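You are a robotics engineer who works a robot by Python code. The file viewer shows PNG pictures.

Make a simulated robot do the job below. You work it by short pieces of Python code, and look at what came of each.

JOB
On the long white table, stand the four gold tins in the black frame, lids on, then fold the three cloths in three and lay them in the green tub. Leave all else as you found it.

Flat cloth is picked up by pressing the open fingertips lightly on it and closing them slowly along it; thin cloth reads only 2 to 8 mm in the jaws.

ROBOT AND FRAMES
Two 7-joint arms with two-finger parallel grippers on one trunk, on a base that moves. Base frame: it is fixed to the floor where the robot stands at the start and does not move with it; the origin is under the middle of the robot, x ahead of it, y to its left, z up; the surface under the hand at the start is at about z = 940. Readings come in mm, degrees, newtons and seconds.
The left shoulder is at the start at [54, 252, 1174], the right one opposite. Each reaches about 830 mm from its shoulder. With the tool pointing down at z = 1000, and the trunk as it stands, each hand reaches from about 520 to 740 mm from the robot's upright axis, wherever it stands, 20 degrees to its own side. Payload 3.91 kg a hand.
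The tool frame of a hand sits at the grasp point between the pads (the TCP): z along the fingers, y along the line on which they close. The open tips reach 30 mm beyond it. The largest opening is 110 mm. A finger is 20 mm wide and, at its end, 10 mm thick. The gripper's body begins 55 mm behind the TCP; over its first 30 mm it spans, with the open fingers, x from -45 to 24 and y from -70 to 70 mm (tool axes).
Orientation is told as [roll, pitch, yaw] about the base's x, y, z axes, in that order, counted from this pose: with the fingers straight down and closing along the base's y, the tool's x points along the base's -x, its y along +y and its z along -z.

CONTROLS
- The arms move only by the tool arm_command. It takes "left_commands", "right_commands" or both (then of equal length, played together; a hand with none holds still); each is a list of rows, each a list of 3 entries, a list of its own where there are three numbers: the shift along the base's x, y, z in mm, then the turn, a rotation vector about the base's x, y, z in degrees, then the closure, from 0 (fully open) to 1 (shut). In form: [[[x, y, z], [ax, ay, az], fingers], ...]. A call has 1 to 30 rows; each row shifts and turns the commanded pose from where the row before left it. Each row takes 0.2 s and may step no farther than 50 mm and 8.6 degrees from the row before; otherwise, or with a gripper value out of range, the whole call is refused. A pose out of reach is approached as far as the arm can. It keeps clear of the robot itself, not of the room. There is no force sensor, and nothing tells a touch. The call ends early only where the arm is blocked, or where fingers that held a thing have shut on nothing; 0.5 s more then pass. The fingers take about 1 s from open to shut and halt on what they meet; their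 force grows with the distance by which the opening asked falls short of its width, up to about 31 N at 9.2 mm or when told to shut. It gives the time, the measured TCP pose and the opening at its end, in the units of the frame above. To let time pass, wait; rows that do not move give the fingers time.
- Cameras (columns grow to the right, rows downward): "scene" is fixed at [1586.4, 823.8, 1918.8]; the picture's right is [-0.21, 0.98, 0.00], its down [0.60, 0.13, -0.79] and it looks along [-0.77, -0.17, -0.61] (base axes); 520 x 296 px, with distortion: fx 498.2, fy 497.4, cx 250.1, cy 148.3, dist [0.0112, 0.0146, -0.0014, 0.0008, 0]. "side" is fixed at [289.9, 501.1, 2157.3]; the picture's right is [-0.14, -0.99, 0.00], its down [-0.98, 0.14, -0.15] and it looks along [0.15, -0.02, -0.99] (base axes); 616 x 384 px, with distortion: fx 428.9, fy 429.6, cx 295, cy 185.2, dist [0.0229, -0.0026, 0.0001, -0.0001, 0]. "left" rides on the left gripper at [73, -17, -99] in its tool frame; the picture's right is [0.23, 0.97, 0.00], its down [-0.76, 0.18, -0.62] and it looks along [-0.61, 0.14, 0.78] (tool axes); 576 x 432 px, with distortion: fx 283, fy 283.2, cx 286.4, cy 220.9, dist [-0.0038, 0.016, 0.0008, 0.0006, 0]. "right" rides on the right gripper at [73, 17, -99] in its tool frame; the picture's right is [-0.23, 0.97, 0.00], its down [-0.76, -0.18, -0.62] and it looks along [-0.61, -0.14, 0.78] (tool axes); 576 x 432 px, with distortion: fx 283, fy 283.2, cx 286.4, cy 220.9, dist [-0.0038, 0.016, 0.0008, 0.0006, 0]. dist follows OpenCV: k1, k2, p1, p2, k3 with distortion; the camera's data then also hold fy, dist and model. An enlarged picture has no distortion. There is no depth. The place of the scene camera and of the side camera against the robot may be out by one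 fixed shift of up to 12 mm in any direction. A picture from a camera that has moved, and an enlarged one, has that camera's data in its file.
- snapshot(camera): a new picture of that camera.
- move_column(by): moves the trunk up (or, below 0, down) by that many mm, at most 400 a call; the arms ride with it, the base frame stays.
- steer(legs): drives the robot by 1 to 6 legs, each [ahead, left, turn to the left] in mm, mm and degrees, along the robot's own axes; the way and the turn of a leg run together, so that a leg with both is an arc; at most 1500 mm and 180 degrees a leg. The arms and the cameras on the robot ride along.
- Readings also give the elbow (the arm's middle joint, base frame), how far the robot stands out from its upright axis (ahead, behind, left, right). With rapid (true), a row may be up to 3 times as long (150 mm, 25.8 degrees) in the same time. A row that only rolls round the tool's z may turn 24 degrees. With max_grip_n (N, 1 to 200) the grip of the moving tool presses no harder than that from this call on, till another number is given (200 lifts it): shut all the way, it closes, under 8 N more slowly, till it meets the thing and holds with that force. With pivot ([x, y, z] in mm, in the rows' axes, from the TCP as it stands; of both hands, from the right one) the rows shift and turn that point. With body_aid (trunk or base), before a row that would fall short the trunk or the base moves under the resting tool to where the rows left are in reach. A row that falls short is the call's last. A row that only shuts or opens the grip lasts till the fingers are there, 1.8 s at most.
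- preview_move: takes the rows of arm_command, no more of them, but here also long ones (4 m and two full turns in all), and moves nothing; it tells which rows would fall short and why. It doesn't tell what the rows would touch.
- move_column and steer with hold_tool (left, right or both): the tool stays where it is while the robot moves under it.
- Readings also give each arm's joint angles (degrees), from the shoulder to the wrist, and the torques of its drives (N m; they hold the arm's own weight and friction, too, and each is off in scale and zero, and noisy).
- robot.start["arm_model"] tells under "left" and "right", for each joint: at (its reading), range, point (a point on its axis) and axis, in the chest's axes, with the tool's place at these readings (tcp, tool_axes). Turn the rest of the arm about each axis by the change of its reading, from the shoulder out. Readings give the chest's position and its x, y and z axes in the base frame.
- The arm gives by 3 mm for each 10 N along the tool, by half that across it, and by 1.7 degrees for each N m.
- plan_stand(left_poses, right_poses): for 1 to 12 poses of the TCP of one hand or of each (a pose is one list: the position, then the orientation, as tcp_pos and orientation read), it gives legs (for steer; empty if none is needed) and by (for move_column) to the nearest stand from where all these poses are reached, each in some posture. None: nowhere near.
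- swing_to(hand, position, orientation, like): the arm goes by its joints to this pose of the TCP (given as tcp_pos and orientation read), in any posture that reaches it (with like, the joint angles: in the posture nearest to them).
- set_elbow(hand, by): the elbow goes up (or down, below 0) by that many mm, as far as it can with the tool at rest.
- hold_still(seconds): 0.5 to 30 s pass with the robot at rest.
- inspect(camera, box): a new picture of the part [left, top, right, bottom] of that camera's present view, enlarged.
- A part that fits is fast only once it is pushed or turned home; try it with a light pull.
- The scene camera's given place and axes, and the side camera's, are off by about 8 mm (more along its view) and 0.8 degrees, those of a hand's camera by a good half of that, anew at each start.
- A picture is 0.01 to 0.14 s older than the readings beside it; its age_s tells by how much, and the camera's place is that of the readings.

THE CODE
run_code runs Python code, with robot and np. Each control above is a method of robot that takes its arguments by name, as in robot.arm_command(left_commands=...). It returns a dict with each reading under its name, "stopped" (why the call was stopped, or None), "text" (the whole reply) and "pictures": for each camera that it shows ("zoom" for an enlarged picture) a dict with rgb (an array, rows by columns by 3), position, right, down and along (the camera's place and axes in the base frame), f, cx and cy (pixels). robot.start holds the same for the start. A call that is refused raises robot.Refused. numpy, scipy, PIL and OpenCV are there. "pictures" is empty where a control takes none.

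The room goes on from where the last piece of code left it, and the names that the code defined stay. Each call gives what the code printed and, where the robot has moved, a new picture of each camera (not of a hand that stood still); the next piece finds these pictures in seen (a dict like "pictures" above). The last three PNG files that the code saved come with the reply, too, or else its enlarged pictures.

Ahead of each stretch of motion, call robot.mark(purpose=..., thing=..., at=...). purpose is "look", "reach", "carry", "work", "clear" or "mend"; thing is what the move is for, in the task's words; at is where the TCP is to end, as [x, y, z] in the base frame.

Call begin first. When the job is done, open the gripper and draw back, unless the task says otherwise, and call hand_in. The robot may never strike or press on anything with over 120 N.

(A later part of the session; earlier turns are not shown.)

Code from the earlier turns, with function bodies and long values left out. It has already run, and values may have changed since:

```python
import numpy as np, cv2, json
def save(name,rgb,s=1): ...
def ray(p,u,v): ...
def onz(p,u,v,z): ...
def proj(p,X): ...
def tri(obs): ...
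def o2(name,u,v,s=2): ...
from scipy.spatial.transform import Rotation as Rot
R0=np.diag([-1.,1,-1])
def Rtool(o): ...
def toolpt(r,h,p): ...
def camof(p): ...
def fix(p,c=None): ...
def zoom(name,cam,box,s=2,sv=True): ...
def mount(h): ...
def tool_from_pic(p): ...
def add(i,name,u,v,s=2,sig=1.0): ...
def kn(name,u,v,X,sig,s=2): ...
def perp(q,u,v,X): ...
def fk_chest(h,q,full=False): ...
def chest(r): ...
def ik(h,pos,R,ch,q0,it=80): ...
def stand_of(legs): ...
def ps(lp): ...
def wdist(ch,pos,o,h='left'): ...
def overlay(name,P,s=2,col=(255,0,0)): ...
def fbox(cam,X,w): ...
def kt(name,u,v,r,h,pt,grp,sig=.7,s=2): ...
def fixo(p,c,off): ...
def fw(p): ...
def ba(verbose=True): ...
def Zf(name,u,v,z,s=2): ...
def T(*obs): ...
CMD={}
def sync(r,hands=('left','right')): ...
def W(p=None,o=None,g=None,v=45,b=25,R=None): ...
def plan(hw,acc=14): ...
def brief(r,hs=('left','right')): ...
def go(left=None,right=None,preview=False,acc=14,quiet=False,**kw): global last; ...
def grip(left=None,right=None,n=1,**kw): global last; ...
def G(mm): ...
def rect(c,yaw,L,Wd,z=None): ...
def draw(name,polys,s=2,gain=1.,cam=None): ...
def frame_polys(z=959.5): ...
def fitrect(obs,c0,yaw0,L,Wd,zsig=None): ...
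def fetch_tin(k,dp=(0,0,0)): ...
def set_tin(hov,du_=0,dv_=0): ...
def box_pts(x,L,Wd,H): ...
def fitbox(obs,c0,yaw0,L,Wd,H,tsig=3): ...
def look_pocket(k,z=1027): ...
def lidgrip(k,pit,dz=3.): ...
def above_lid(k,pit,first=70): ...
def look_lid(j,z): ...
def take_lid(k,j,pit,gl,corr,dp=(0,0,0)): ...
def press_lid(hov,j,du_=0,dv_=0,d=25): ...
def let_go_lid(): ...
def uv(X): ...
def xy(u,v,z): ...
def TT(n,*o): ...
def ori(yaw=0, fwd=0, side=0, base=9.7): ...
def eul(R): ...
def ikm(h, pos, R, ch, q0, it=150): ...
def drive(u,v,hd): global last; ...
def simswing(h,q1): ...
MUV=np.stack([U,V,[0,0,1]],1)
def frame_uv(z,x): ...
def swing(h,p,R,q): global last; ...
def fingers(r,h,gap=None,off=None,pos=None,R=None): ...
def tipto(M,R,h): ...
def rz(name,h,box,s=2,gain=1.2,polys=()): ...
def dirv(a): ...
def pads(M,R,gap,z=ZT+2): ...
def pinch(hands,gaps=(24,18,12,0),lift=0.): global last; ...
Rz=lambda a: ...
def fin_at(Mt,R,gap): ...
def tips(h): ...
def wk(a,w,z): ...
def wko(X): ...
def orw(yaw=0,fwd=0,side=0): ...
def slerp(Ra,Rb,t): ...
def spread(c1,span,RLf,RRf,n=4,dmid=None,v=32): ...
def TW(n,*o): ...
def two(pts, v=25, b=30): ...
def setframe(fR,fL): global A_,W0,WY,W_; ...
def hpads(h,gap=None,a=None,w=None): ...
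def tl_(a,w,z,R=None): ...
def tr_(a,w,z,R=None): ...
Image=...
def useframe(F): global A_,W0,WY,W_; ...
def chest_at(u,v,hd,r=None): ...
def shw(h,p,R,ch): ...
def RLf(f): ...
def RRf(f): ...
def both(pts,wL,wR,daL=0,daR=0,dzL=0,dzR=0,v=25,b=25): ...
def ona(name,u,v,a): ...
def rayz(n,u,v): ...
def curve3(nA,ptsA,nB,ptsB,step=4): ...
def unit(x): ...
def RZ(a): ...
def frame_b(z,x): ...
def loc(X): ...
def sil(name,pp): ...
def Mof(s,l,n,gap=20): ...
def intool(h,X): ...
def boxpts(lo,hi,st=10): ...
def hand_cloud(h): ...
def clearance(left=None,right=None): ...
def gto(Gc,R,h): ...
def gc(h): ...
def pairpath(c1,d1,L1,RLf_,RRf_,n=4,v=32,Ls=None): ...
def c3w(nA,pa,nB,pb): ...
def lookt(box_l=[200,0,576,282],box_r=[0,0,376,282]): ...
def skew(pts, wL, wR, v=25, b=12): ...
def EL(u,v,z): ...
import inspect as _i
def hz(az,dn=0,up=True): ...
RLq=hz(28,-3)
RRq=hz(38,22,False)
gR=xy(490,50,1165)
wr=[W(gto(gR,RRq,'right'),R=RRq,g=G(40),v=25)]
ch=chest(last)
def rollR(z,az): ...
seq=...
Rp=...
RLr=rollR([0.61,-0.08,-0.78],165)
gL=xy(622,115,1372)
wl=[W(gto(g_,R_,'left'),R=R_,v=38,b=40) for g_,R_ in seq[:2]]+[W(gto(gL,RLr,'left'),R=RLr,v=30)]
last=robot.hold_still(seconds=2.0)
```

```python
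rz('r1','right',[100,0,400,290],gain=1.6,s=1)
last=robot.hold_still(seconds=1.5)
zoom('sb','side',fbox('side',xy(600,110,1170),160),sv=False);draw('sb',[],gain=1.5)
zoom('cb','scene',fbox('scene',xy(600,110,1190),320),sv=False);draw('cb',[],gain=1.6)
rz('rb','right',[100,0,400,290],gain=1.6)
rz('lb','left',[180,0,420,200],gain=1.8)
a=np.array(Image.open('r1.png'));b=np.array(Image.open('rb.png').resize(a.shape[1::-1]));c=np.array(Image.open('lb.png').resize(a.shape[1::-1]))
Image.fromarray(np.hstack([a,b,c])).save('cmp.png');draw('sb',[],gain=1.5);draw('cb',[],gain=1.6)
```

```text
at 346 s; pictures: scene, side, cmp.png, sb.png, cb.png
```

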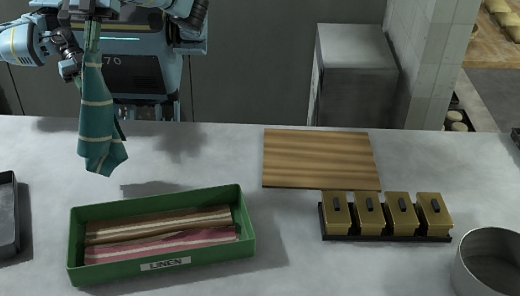

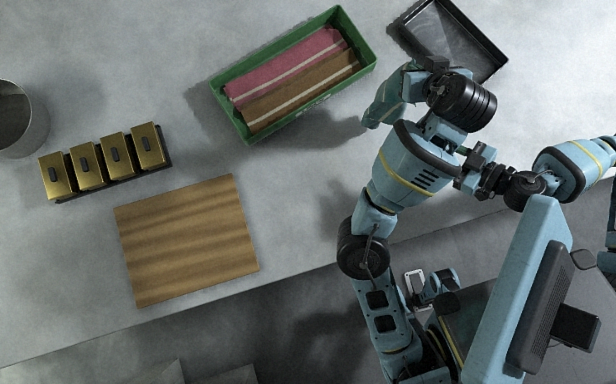

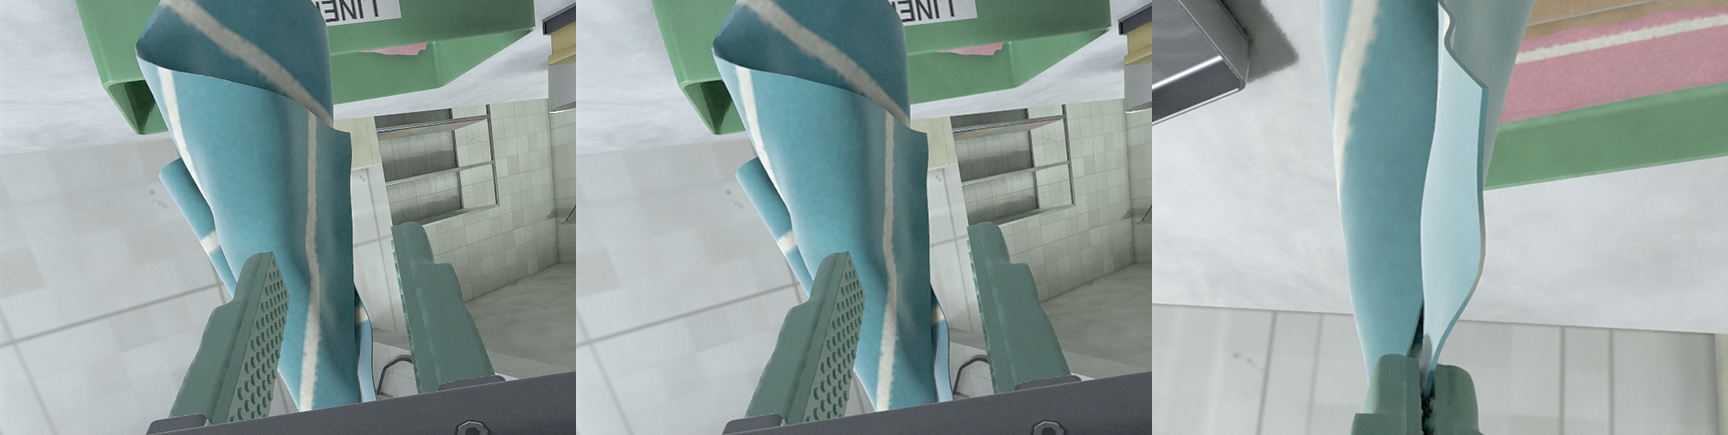

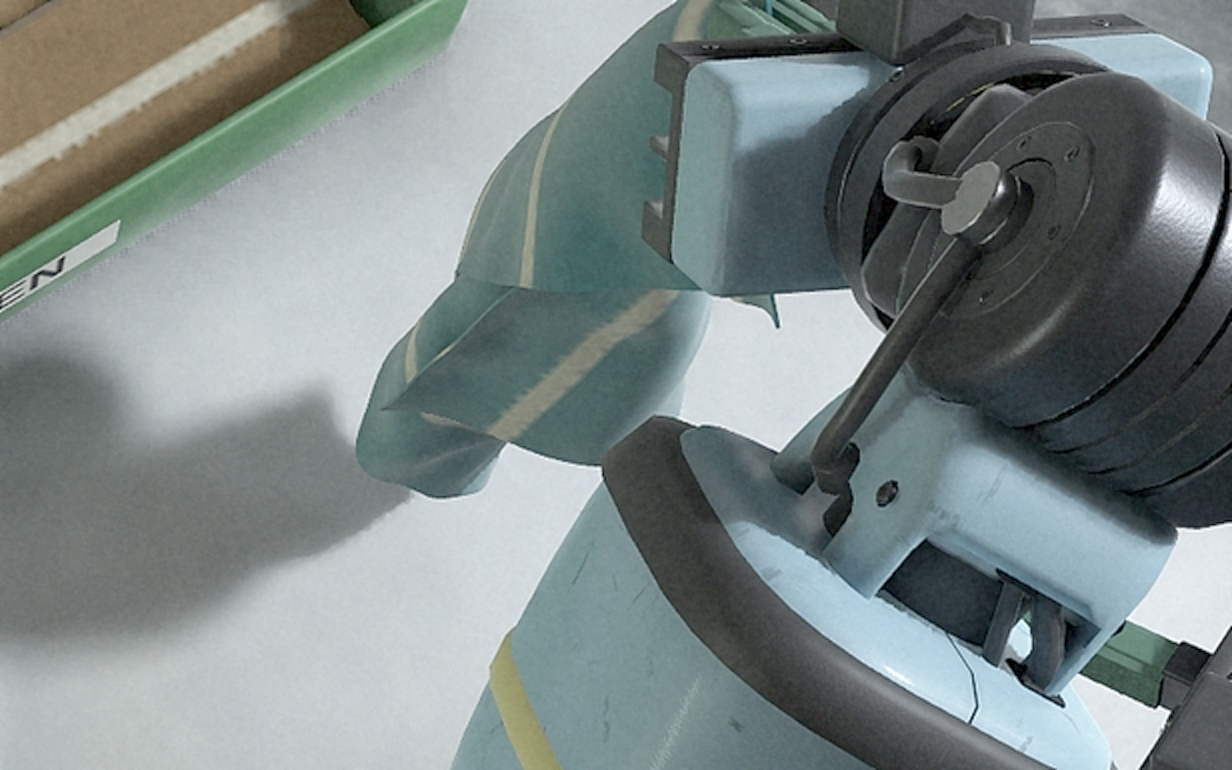

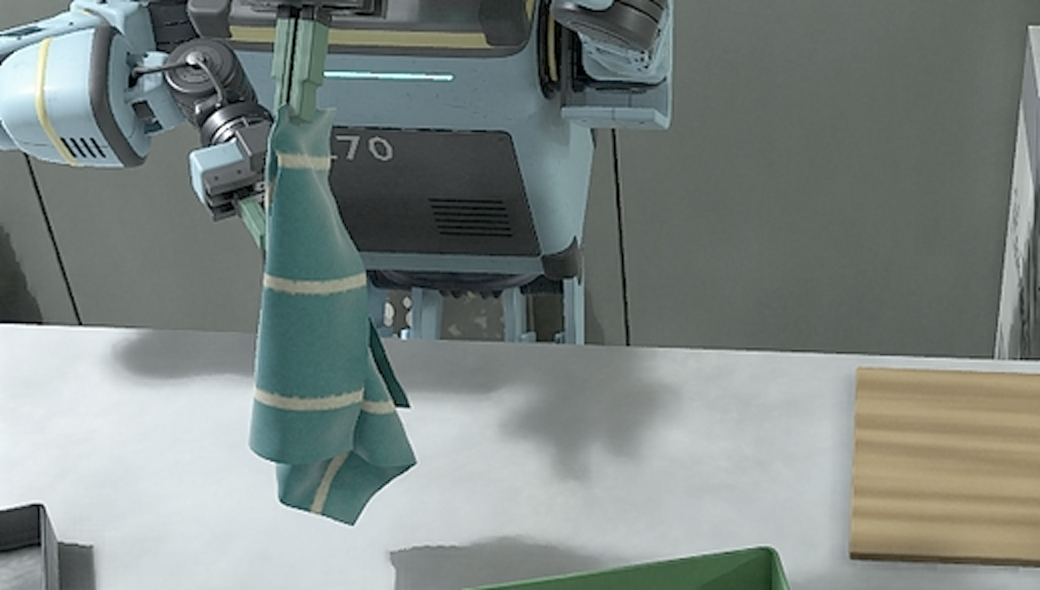

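```python
print(robot.start['text'][:3000])
for z_ in ([0.0,0.0,-1],[0.1,0.35,-0.93],[0.1,0.6,-0.8]):
    R_=rollR(z_,165);p_=gto(xy(600,150,1365),R_,'left')
    o_=Rot.from_matrix(R_@R0.T).as_euler('xyz',degrees=True)
    try:
        r=robot.plan_stand(left_poses=[list(map(float,np.r_[p_,o_]))]);print(z_,r['text'])
    except Exception as e: print('ERR',e)
    r=go(left=[W(p_,R=R_)],preview=True)
```

```text
clock: 0.0
left_tcp_pos: [367.1, 449.9, 1154.7]
left_orientation: [0.1, -0.4, 0.0]
left_finger_gap: 109.9
left_joint angles: [25.6, 113.8, 11.2, 112.3, 117.0, -92.7, 24.9]
left_joint torques: [5.14, 12.46, 8.34, -4.06, 0.11, 0.04, 0.07]
left_elbow: [77.0, 554.0, 1315.1]
right_tcp_pos: [363.6, 33.0, 1211.0]
right_orientation: [-0.3, 0.3, 0.0]
right_finger_gap: 109.9
right_joint angles: [143.1, 7.9, -83.2, 94.3, -58.8, 98.0, -89.7]
right_joint torques: [14.16, 2.66, 7.59, -3.38, 0.07, -0.03, 0.08]
right_elbow: [341.1, -268.0, 1344.9]
trunk travel left (down, up): [-434.0, 80.0]
robot x, y, heading: [-2.8, 0.4, 0.1]
stands out: [430.0, 280.0, 630.0, 320.0]
chest position: [35.2, -0.2, 1181.7]
chest axes: [[0.921, 0.0, -0.3896], [0.0, 1.0, 0.0], [0.3896, 0.0, 0.921]]
[0.0, 0.0, -1] legs: [[75.0, 75.0, 0.0], [0.0, 0.0, -60.0]]
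by: 0.0
8 rows: left hand would fall short: row 5, 6, 7 (row 5: the arm is stretched; short by 5.0 mm and 7.0 degrees; no clear posture reaches the last pose from here; it does with the base 200.0 mm ahead and 0.0 to the left; with body_aid the robot looks for a place from which the rows are in reach)
[0.1, 0.35, -0.93] legs: [[0.0, 0.0, -60.0]]
by: 0.0
8 rows: left hand would fall short: row 5, 6, 7 (row 5: the arm is stretched; short by 5.0 mm and 7.0 degrees; no clear posture reaches the last pose from here; it does with the base 212.0 mm ahead and -212.0 to the left; it does with the tool turned by [-2.0, -28.0, -11.0] degrees about the base axes; with body_aid the robot looks for a place from which the rows are in reach)
[0.1, 0.6, -0.8] legs: [[0.0, 0.0, -60.0]]
by: 0.0
10 rows: left hand would fall short: row 6, 7, 8, 9 (row 6: the arm is stretched; short by 3.0 mm and 7.0 degrees; no clear posture reaches the last pose from here; it does with the base 318.0 mm ahead and -318.0 to the left; with body_aid the robot looks for a place from which the rows are in reach)
at 346 s; pictures: scene, side
```

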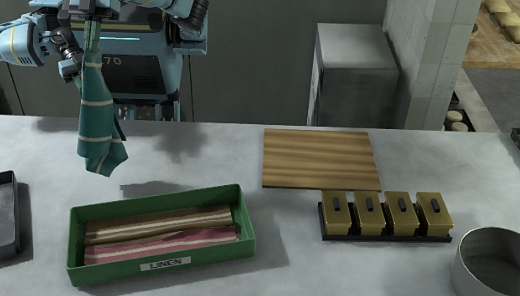

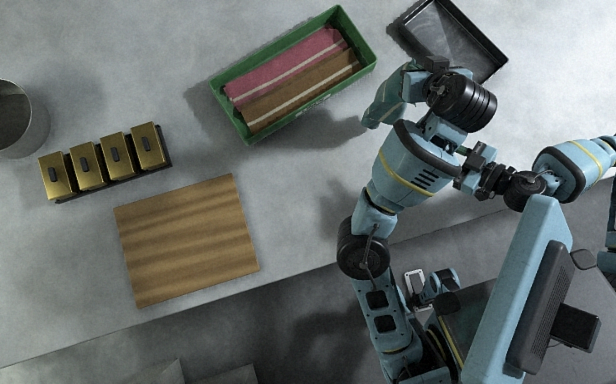

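```python
cht=chest_at(135,115,24.6)
for a,z,t in [(-70,1302,35),(12,1278,40),(26,1240,40),(-52,1193,27),(-98,1117,15),(-17,1062,23),(-2,1026,26),(-64,955,9),(45,1040,30),(-20,970,15)]:
    R_=RLf(t);p_=tipto(wk(a,178,z),R_,'left')
    print(a,z,t,shw('left',p_,R_,cht))
```

```text
-70 1302 35 ([142, 21, -83, 61, 83, -92, -50], np.float64(0.0), [275, 583, 1337])
12 1278 40 ([135, 11, -77, 40, 71, -83, -61], np.float64(0.0), [322, 544, 1307])
26 1240 40 ([131, 12, -77, 42, 70, -80, -60], np.float64(0.0), [326, 552, 1286])
-52 1193 27 ([134, 21, -88, 63, 85, -88, -49], np.float64(0.0), [291, 596, 1293])
-98 1117 15 ([132, 25, -94, 71, 94, -89, -44], np.float64(0.0), [282, 614, 1275])
-17 1062 23 ([120, 19, -86, 57, 79, -81, -51], np.float64(0.0), [318, 593, 1220])
-2 1026 26 ([115, 19, -84, 57, 72, -76, -50], np.float64(0.0), [320, 594, 1193])
-64 955 9 ([113, 20, -91, 58, 85, -83, -51], np.float64(0.0), [318, 597, 1178])
45 1040 30 ([115, 10, -80, 39, 69, -72, -61], np.float64(0.0), [348, 553, 1194])
-20 970 15 ([112, 15, -86, 48, 79, -80, -56], np.float64(0.0), [335, 575, 1175])
at 346 s; pictures: none, as the robot has not moved
```

```python
ch=chest(last)
zz=[0.55,0.0,-0.835]
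Ra=rollR([0.58,-0.04,-0.81],230);Rb=rollR(zz,295);gL=xy(605,110,1368)
print(shw('left',gto(gL,Rb,'left'),Rb,ch))
wl=[W(gto(xy(614,112,1370),Ra,'left'),R=Ra,v=42,b=40),W(gto(gL,Rb,'left'),R=Rb,v=40)]
r=go(left=wl,preview=True);clearance(wl,None)
if 'every row is in reach' in r['text']:
    robot.mark(purpose='work',thing='teal cloth',at=gto(gL,Rb,'left').tolist())
    go(left=wl)
    last=robot.hold_still(seconds=1.5)
    zoom('sb','side',fbox('side',xy(600,110,1170),200),sv=False);draw('sb',[],gain=1.5)
    zoom('cb','scene',fbox('scene',xy(600,110,1190),320),sv=False);draw('cb',[],gain=1.6)
    rz('rb','right',[0,0,576,432],gain=1.6)
```

```text
([150, 10, -83, 54, 88, -99, 164], np.float64(0.0), [263, 353, 1380])
22 rows: every row is in reach
clear [178, 177, 175, 173, 174, 177, 178, 178, 181, 185, 190, 195, 197, 192, 188, 185, 183, 183, 183, 185, 186, 185, 184] 
zmin 1106 grip dist [253, 253, 253, 252, 251, 250, 250, 249, 248, 247, 247, 246, 246, 245, 244, 244, 243, 243, 242, 242, 241, 241, 240]
22 rows
t 350.2 stopped None chest [31.0, 31.0, 1183.1]
  left [567.9, 208.7, 1390.6] [-30.0, 15.8, 124.6] gap 1.8 err [-0.5 -0.9  1.1] q [143.0, 8.0, -66.8, 54.5, 73.6, -106.2, 162.9] elb [283.2, 347.2, 1354.0]
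at 354 s; pictures: scene, left, side, sb.png, cb.png, rb.png
```

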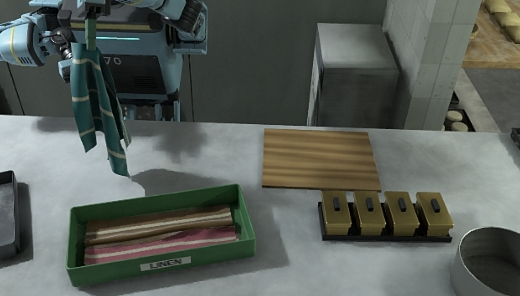

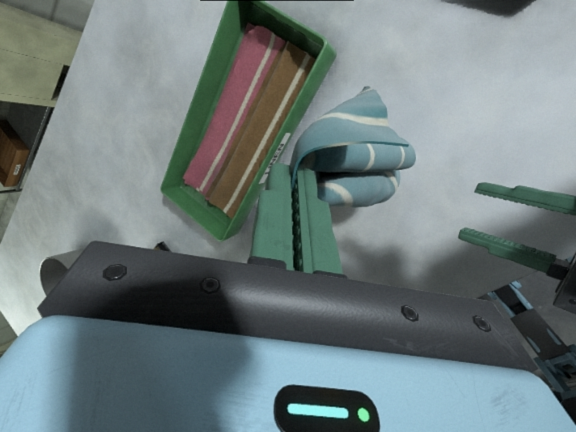

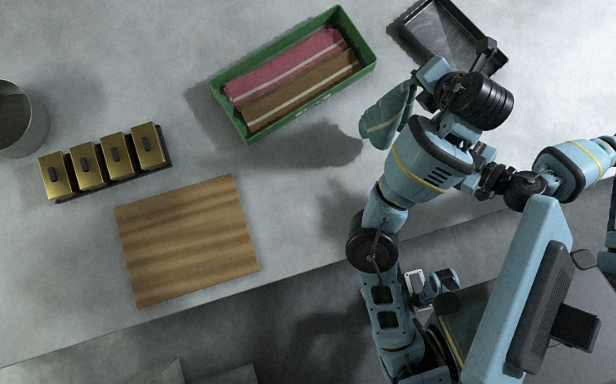

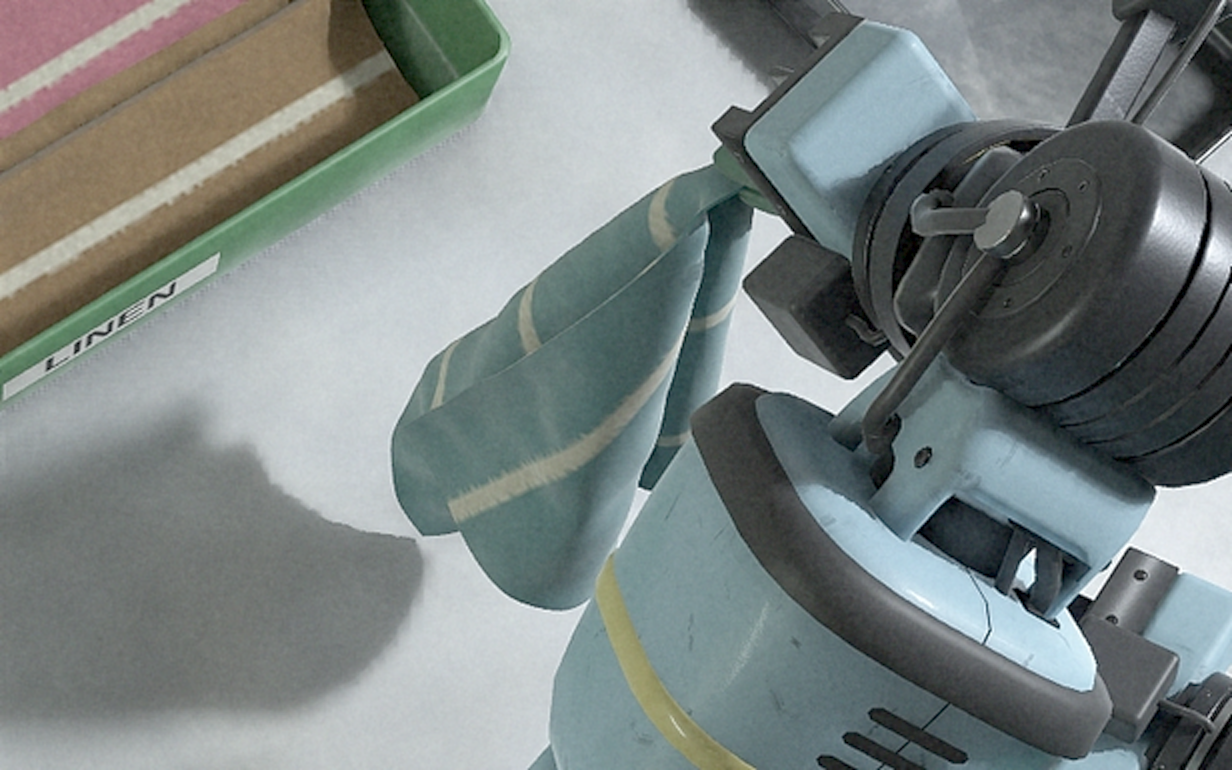

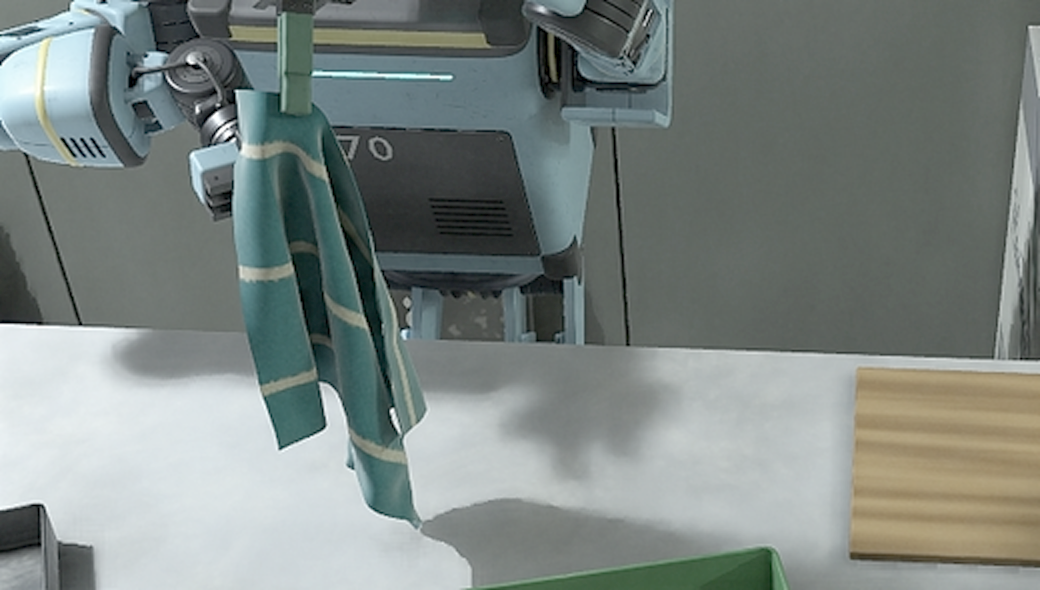

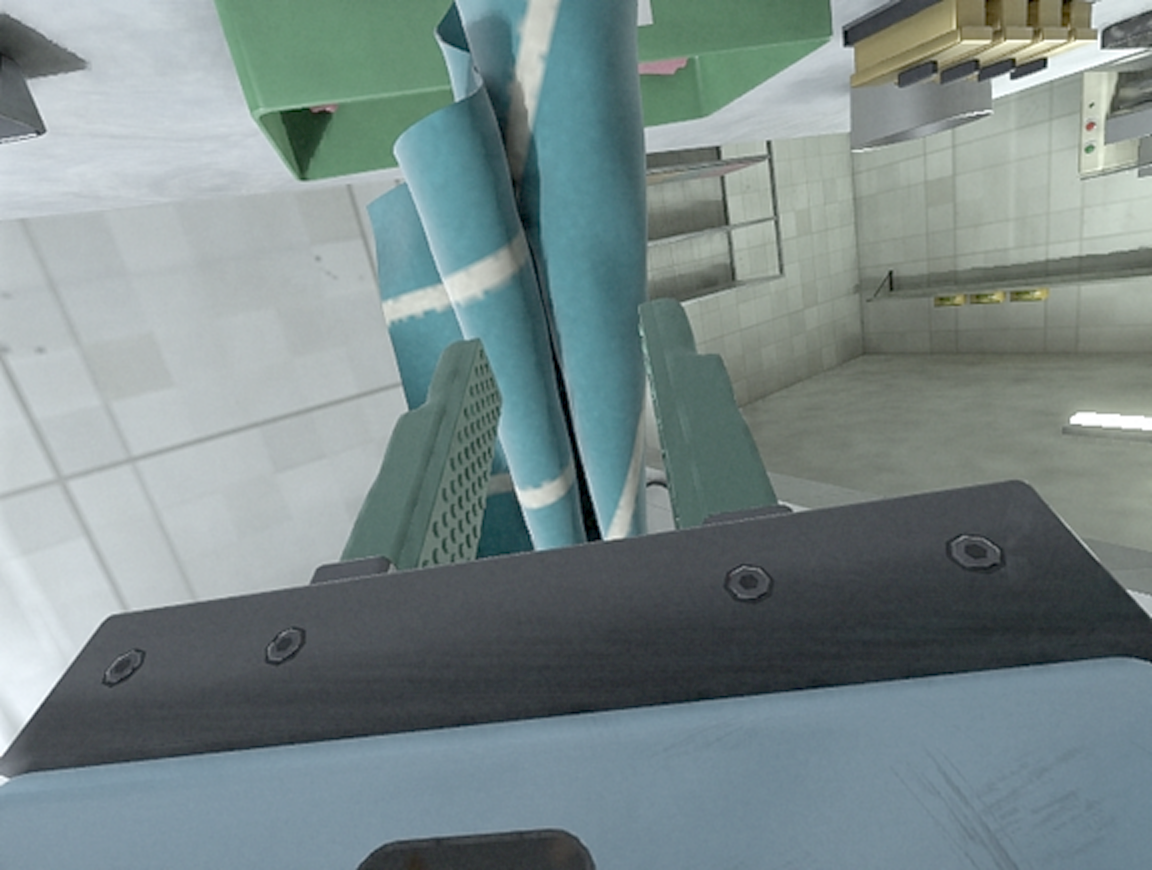

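```python
ch=chest(last)
R1=rollR([0.45,-0.42,-0.79],245);R2=rollR([-0.06,-0.66,-0.75],175)
g1=xy(570,85,1369);g2=xy(485,10,1368)
for g_,R_ in((g1,R1),(g2,R2)):print('L',shw('left',gto(g_,R_,'left'),R_,ch),(MUV.T@R_).round(2).T.tolist())
Q1=hz(68,22,False);Q2=hz(98,22,False);h1=xy(480,-95,1160);h2=xy(525,-150,1150)
for g_,R_ in((h1,Q1),(h2,Q2),(xy(540,0,1120),hz(115,20,False)),(xy(540,0,1120),hz(130,20,False))):print('R',shw('right',gto(g_,R_,'right'),R_,ch))
wl=[W(gto(g1,R1,'left'),R=R1,v=32,b=40),W(gto(g2,R2,'left'),R=R2,v=28)]
wr=[W(gto(h1,Q1,'right'),R=Q1,v=32,b=40),W(gto(h2,Q2,'right'),R=Q2,v=28)]
r=go(left=wl,right=wr,preview=True);clearance(wl,wr)
```

```text
L ([143, 20, -70, 67, 99, -90, 125], np.float64(0.0), [264, 414, 1346]) [[-0.41, -0.88, 0.23], [-0.79, 0.22, -0.57], [0.45, -0.42, -0.79]]
L ([137, 13, -59, 61, 120, -96, 63], np.float64(0.0), [292, 379, 1323]) [[-1.0, 0.09, 0.0], [0.06, 0.75, -0.66], [-0.06, -0.66, -0.75]]
R ([102, 63, -66, 122, 109, -38, -15], np.float64(0.0), [307, -468, 1156])
R ([85, 41, -34, 84, 124, -89, -54], np.float64(0.0), [365, -376, 1076])
R ([93, 18, -45, 65, 123, -92, -66], np.float64(0.0), [410, -245, 1084])
R ([103, 10, -56, 43, 132, -108, -82], np.float64(0.0), [421, -194, 1134])
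26 rows: every row is in reach
clear [184, 188, 193, 199, 207, 219, 233, 242, 248, 255, 259, 260, 258, 256, 255, 254, 253, 252, 252, 252, 251, 250, 250, 251, 250, 251, 251] 
zmin 1091 grip dist [240, 242, 244, 248, 252, 257, 263, 269, 275, 282, 286, 286, 284, 281, 279, 277, 275, 273, 272, 271, 271, 270, 270, 271, 272, 272, 273]
at 357 s; pictures: scene, side
```

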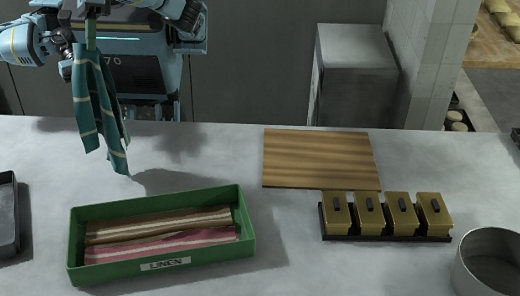

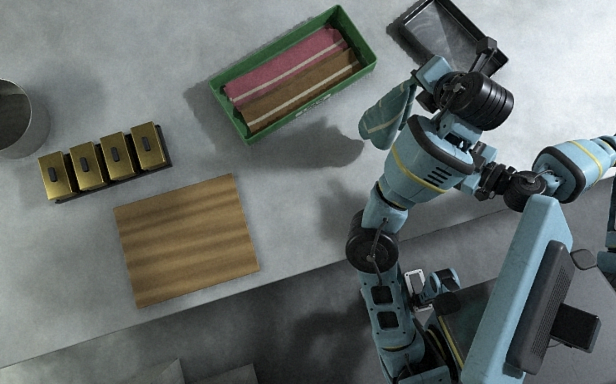

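```python
robot.mark(purpose='reach',thing='teal cloth',at=gto(h2,Q2,'right').tolist())
go(left=wl,right=wr)
last=robot.hold_still(seconds=2.0)
zoom('sb','side',fbox('side',xy(500,0,1150),200),sv=False);draw('sb',[],gain=1.5)
zoom('cb','scene',fbox('scene',xy(500,-20,1190),280),sv=False);draw('cb',[],gain=1.6)
rz('rb','right',[0,0,576,432],gain=1.6)
```

```text
26 rows
t 362.8 stopped None chest [30.9, 31.0, 1183.1]
  left [476.6, 105.3, 1388.9] [-41.4, 0.4, 4.8] gap 1.8 err [-0.1 -0.6  1.1] q [130.9, 8.0, -44.9, 60.4, 107.9, -103.8, 66.3] elb [309.2, 357.9, 1299.0]
  right [545.5, -80.0, 1156.8] [-0.3, -68.0, 107.9] gap 38.8 err [-2.  -1.1  0.8] q [107.1, 52.7, -72.3, 85.1, 147.7, -74.1, -68.9] elb [352.0, -422.0, 1162.0]
at 365 s; pictures: scene, right, left, side, sb.png, cb.png, rb.png
```

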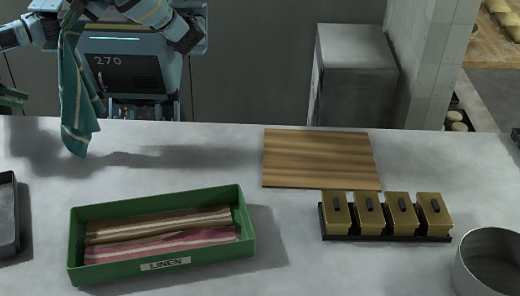

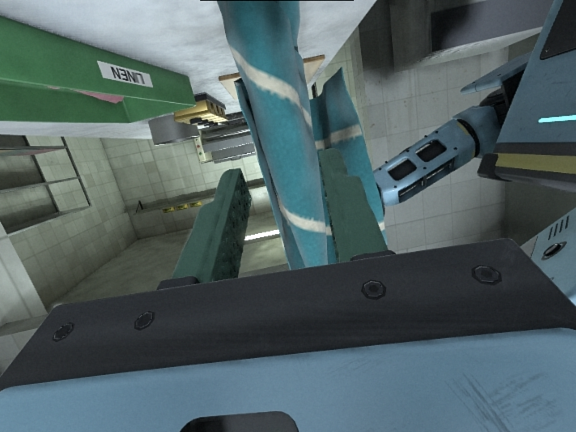

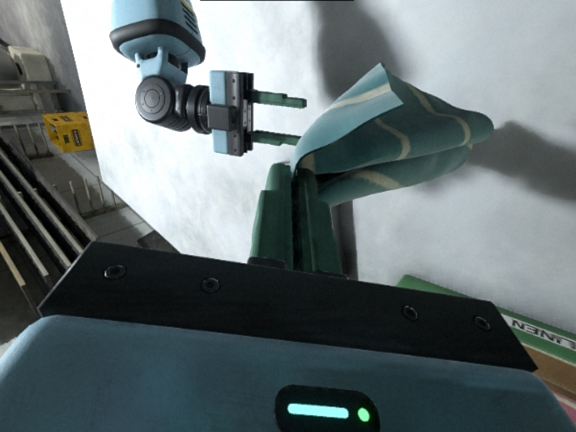

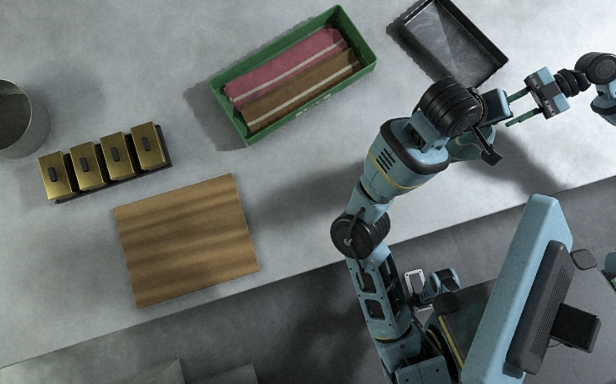

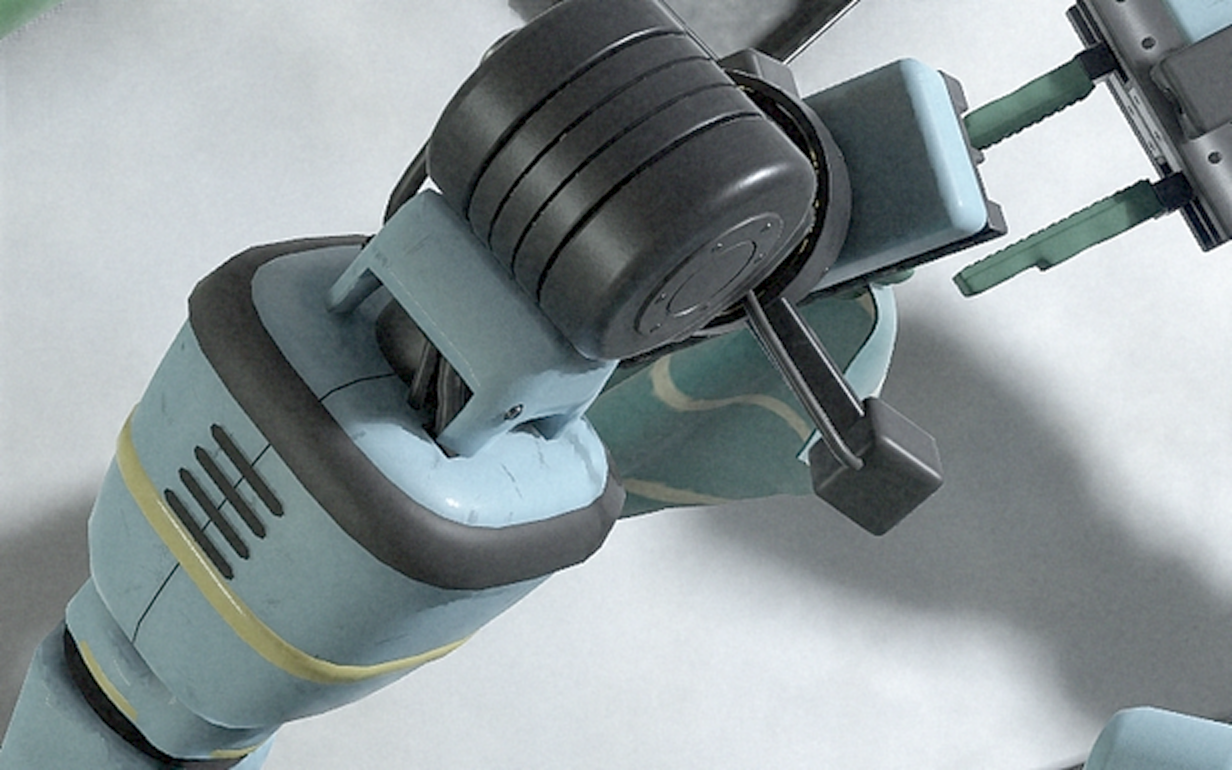

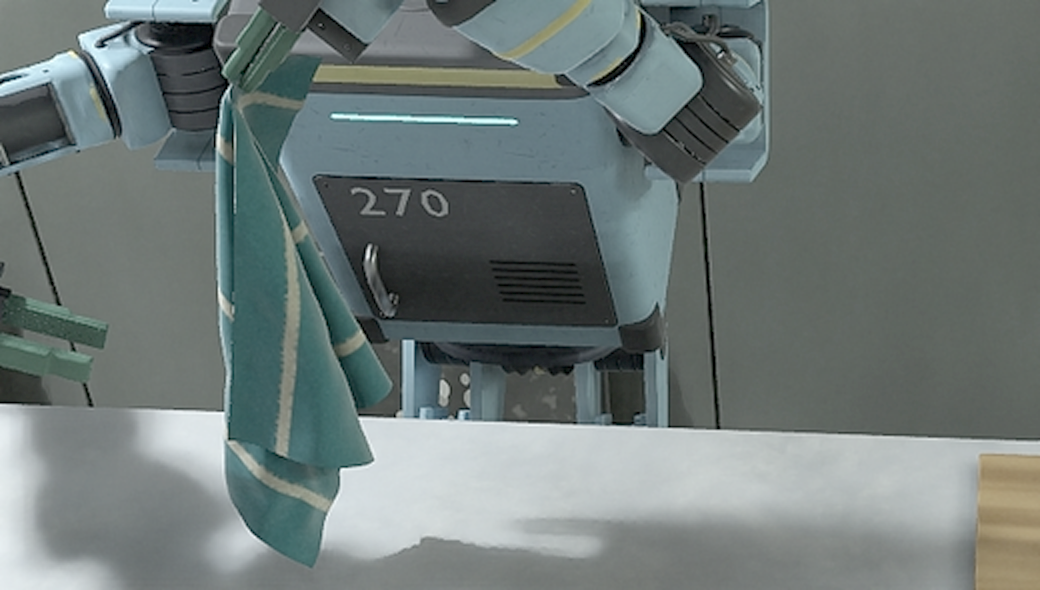

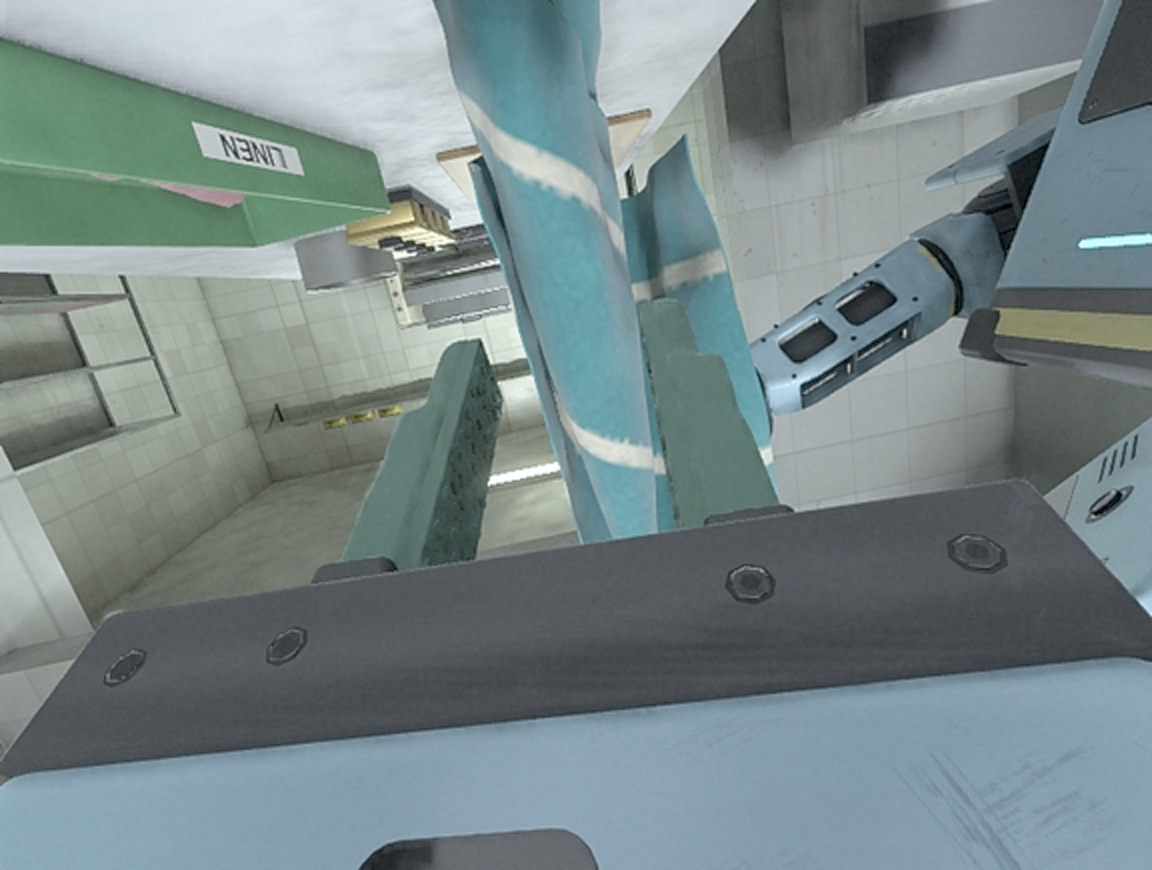

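```python
rz('rb','right',[200,50,340,275],gain=1.8)
zoom('cb','scene',fbox('scene',xy(520,0,1130),130),sv=False);draw('cb',[],gain=1.8)
rz('lb','left',[280,40,520,230],gain=1.8)
```

```text
at 365 s; pictures: rb.png, cb.png, lb.png
```

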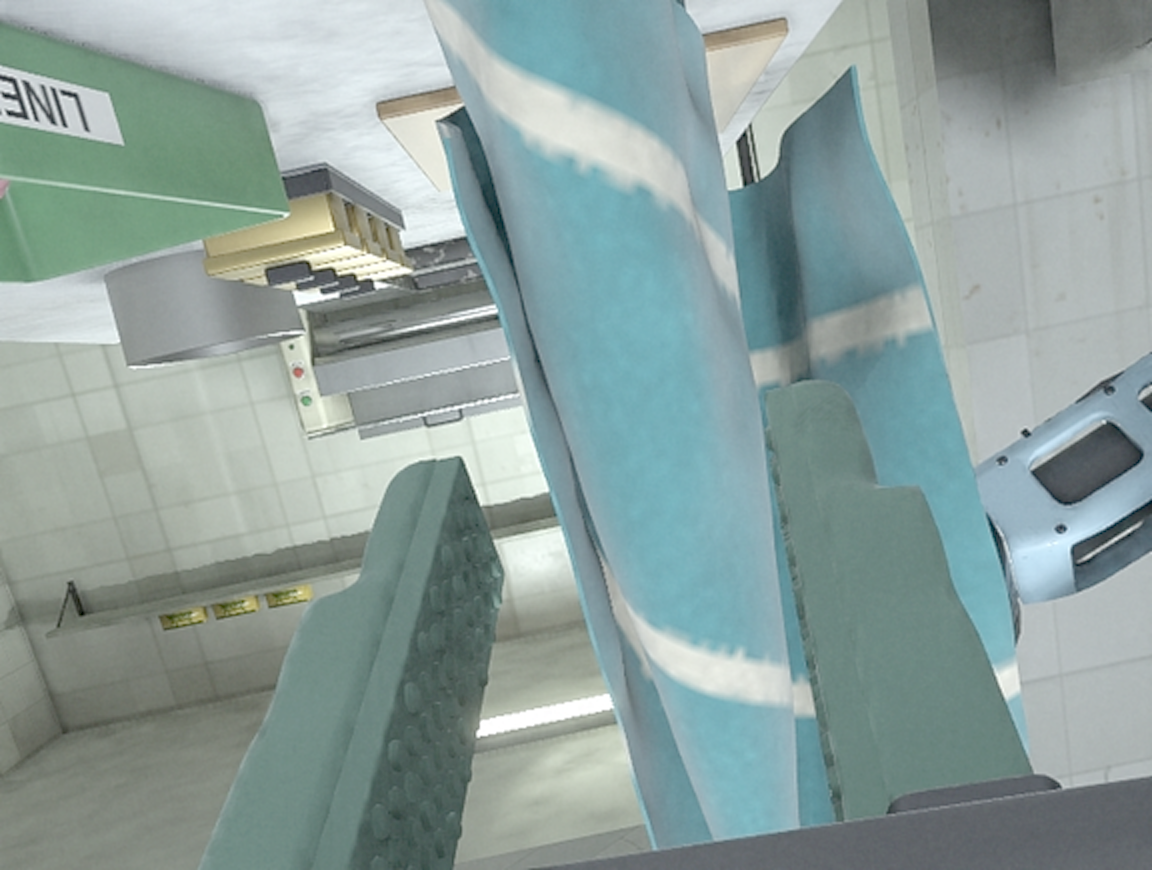

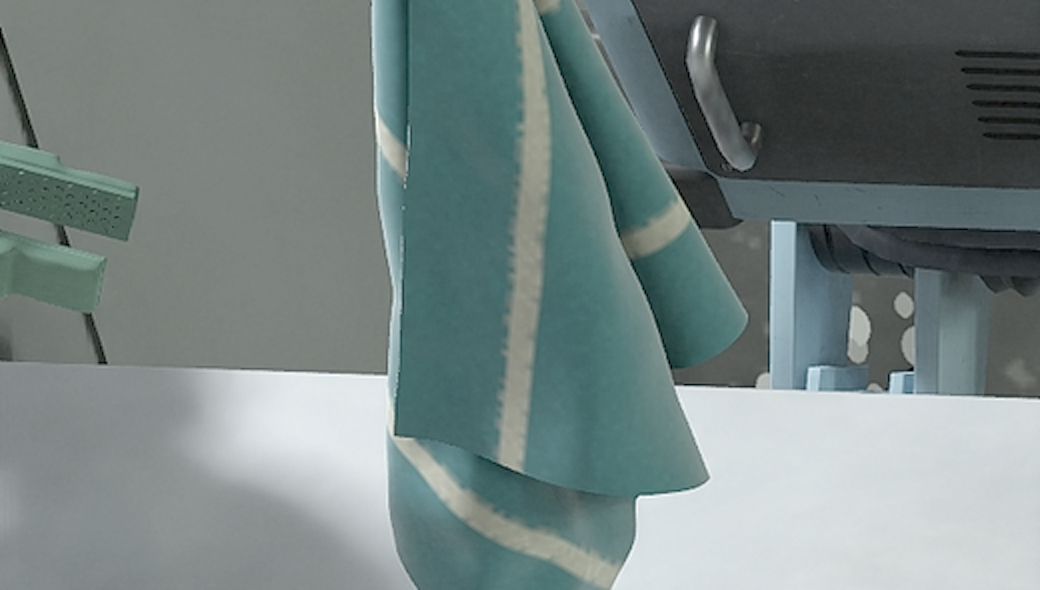

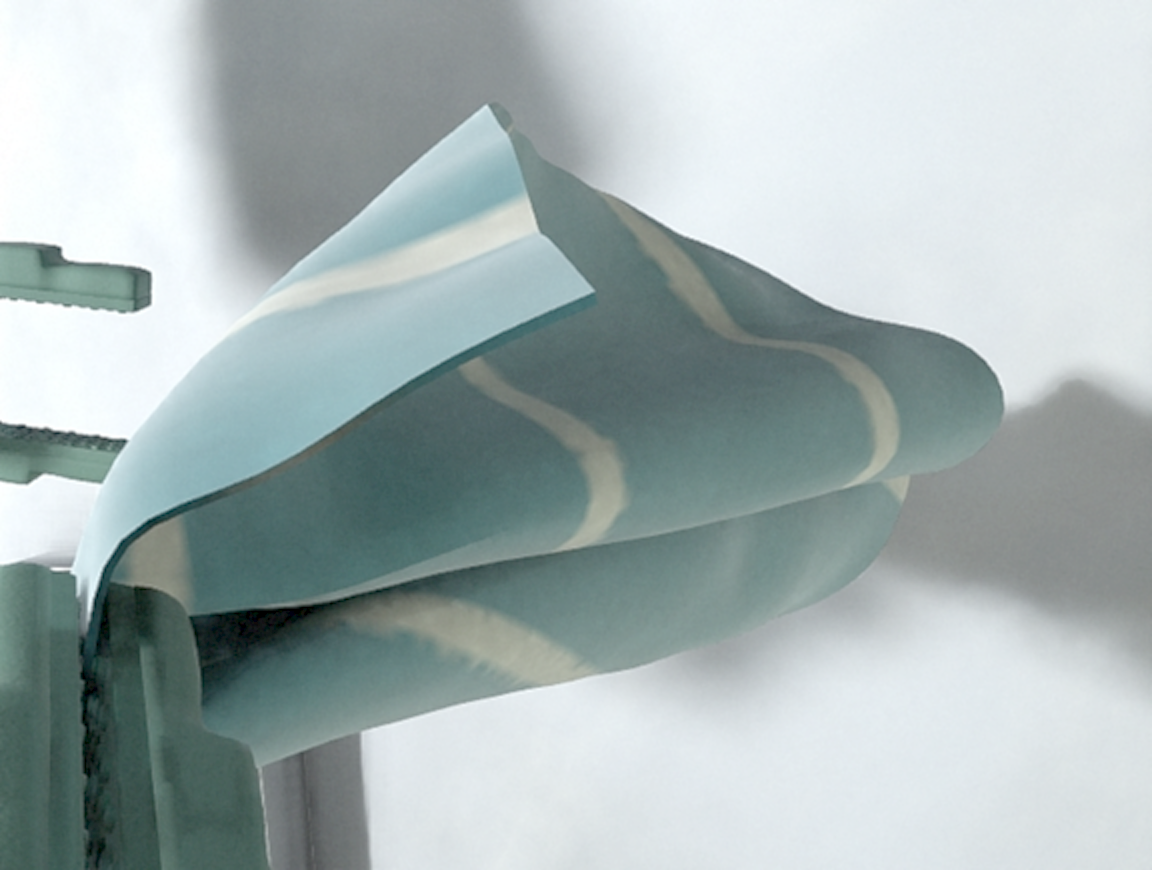

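```python
ch=chest(last)
z3=unit(np.array([-0.16,-0.68,-0.715]))
up=unit(np.array([0,0,1.])-z3*z3[2]);sd=np.cross(z3,up)   # x straight up, and its side
for rl in (25,-25):
    x3=up*np.cos(np.radians(rl))+sd*np.sin(np.radians(rl));print(rl,x3.round(2))
x3=up*np.cos(np.radians(30))+sd*np.sin(np.radians(30))*(1 if sd[0]<0 else -1)
R3=frame_uv(z3,x3);g3=xy(472,5,1366)
print((MUV.T@R3).round(2).T.tolist(),shw('left',gto(g3,R3,'left'),R3,ch))
wl=[W(gto(g3,R3,'left'),R=R3,v=32)]
r=go(left=wl,preview=True);clearance(wl,None)
if 'every row is in reach' in r['text']:
    robot.mark(purpose='work',thing='teal cloth',at=gto(g3,R3,'left').tolist())
    go(left=wl)
    last=robot.hold_still(seconds=2.0)
    zoom('sb','side',fbox('side',xy(500,0,1150),200),sv=False);draw('sb',[],gain=1.5)
    zoom('cb','scene',fbox('scene',xy(500,-20,1190),280),sv=False);draw('cb',[],gain=1.6)
    rz('rb','right',[130,0,450,280],gain=1.6)
```

```text
25 [-0.6 -0.5  0.6]
-25 [ 0.3 -0.7  0.6]
[[-0.63, -0.49, 0.61], [-0.76, 0.55, -0.35], [-0.16, -0.68, -0.72]] ([135, 12, -58, 61, 125, -97, 117], np.float64(0.0), [297, 377, 1315])
12 rows: every row is in reach
clear [251, 251, 250, 250, 249, 249, 248, 248, 248, 247, 247, 247, 247] 
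zmin 1091 grip dist [273, 273, 273, 272, 272, 272, 272, 271, 271, 271, 271, 271, 271]
12 rows
t 368.2 stopped None chest [31.1, 31.1, 1183.1]
  left [466.0, 98.8, 1386.2] [-26.2, 37.4, 47.5] gap 1.8 err [-0.7 -0.7  1.1] q [130.3, 8.6, -46.6, 60.6, 114.8, -102.4, 120.0] elb [309.9, 361.1, 1295.0]
at 372 s; pictures: scene, left, side, sb.png, cb.png, rb.png
```

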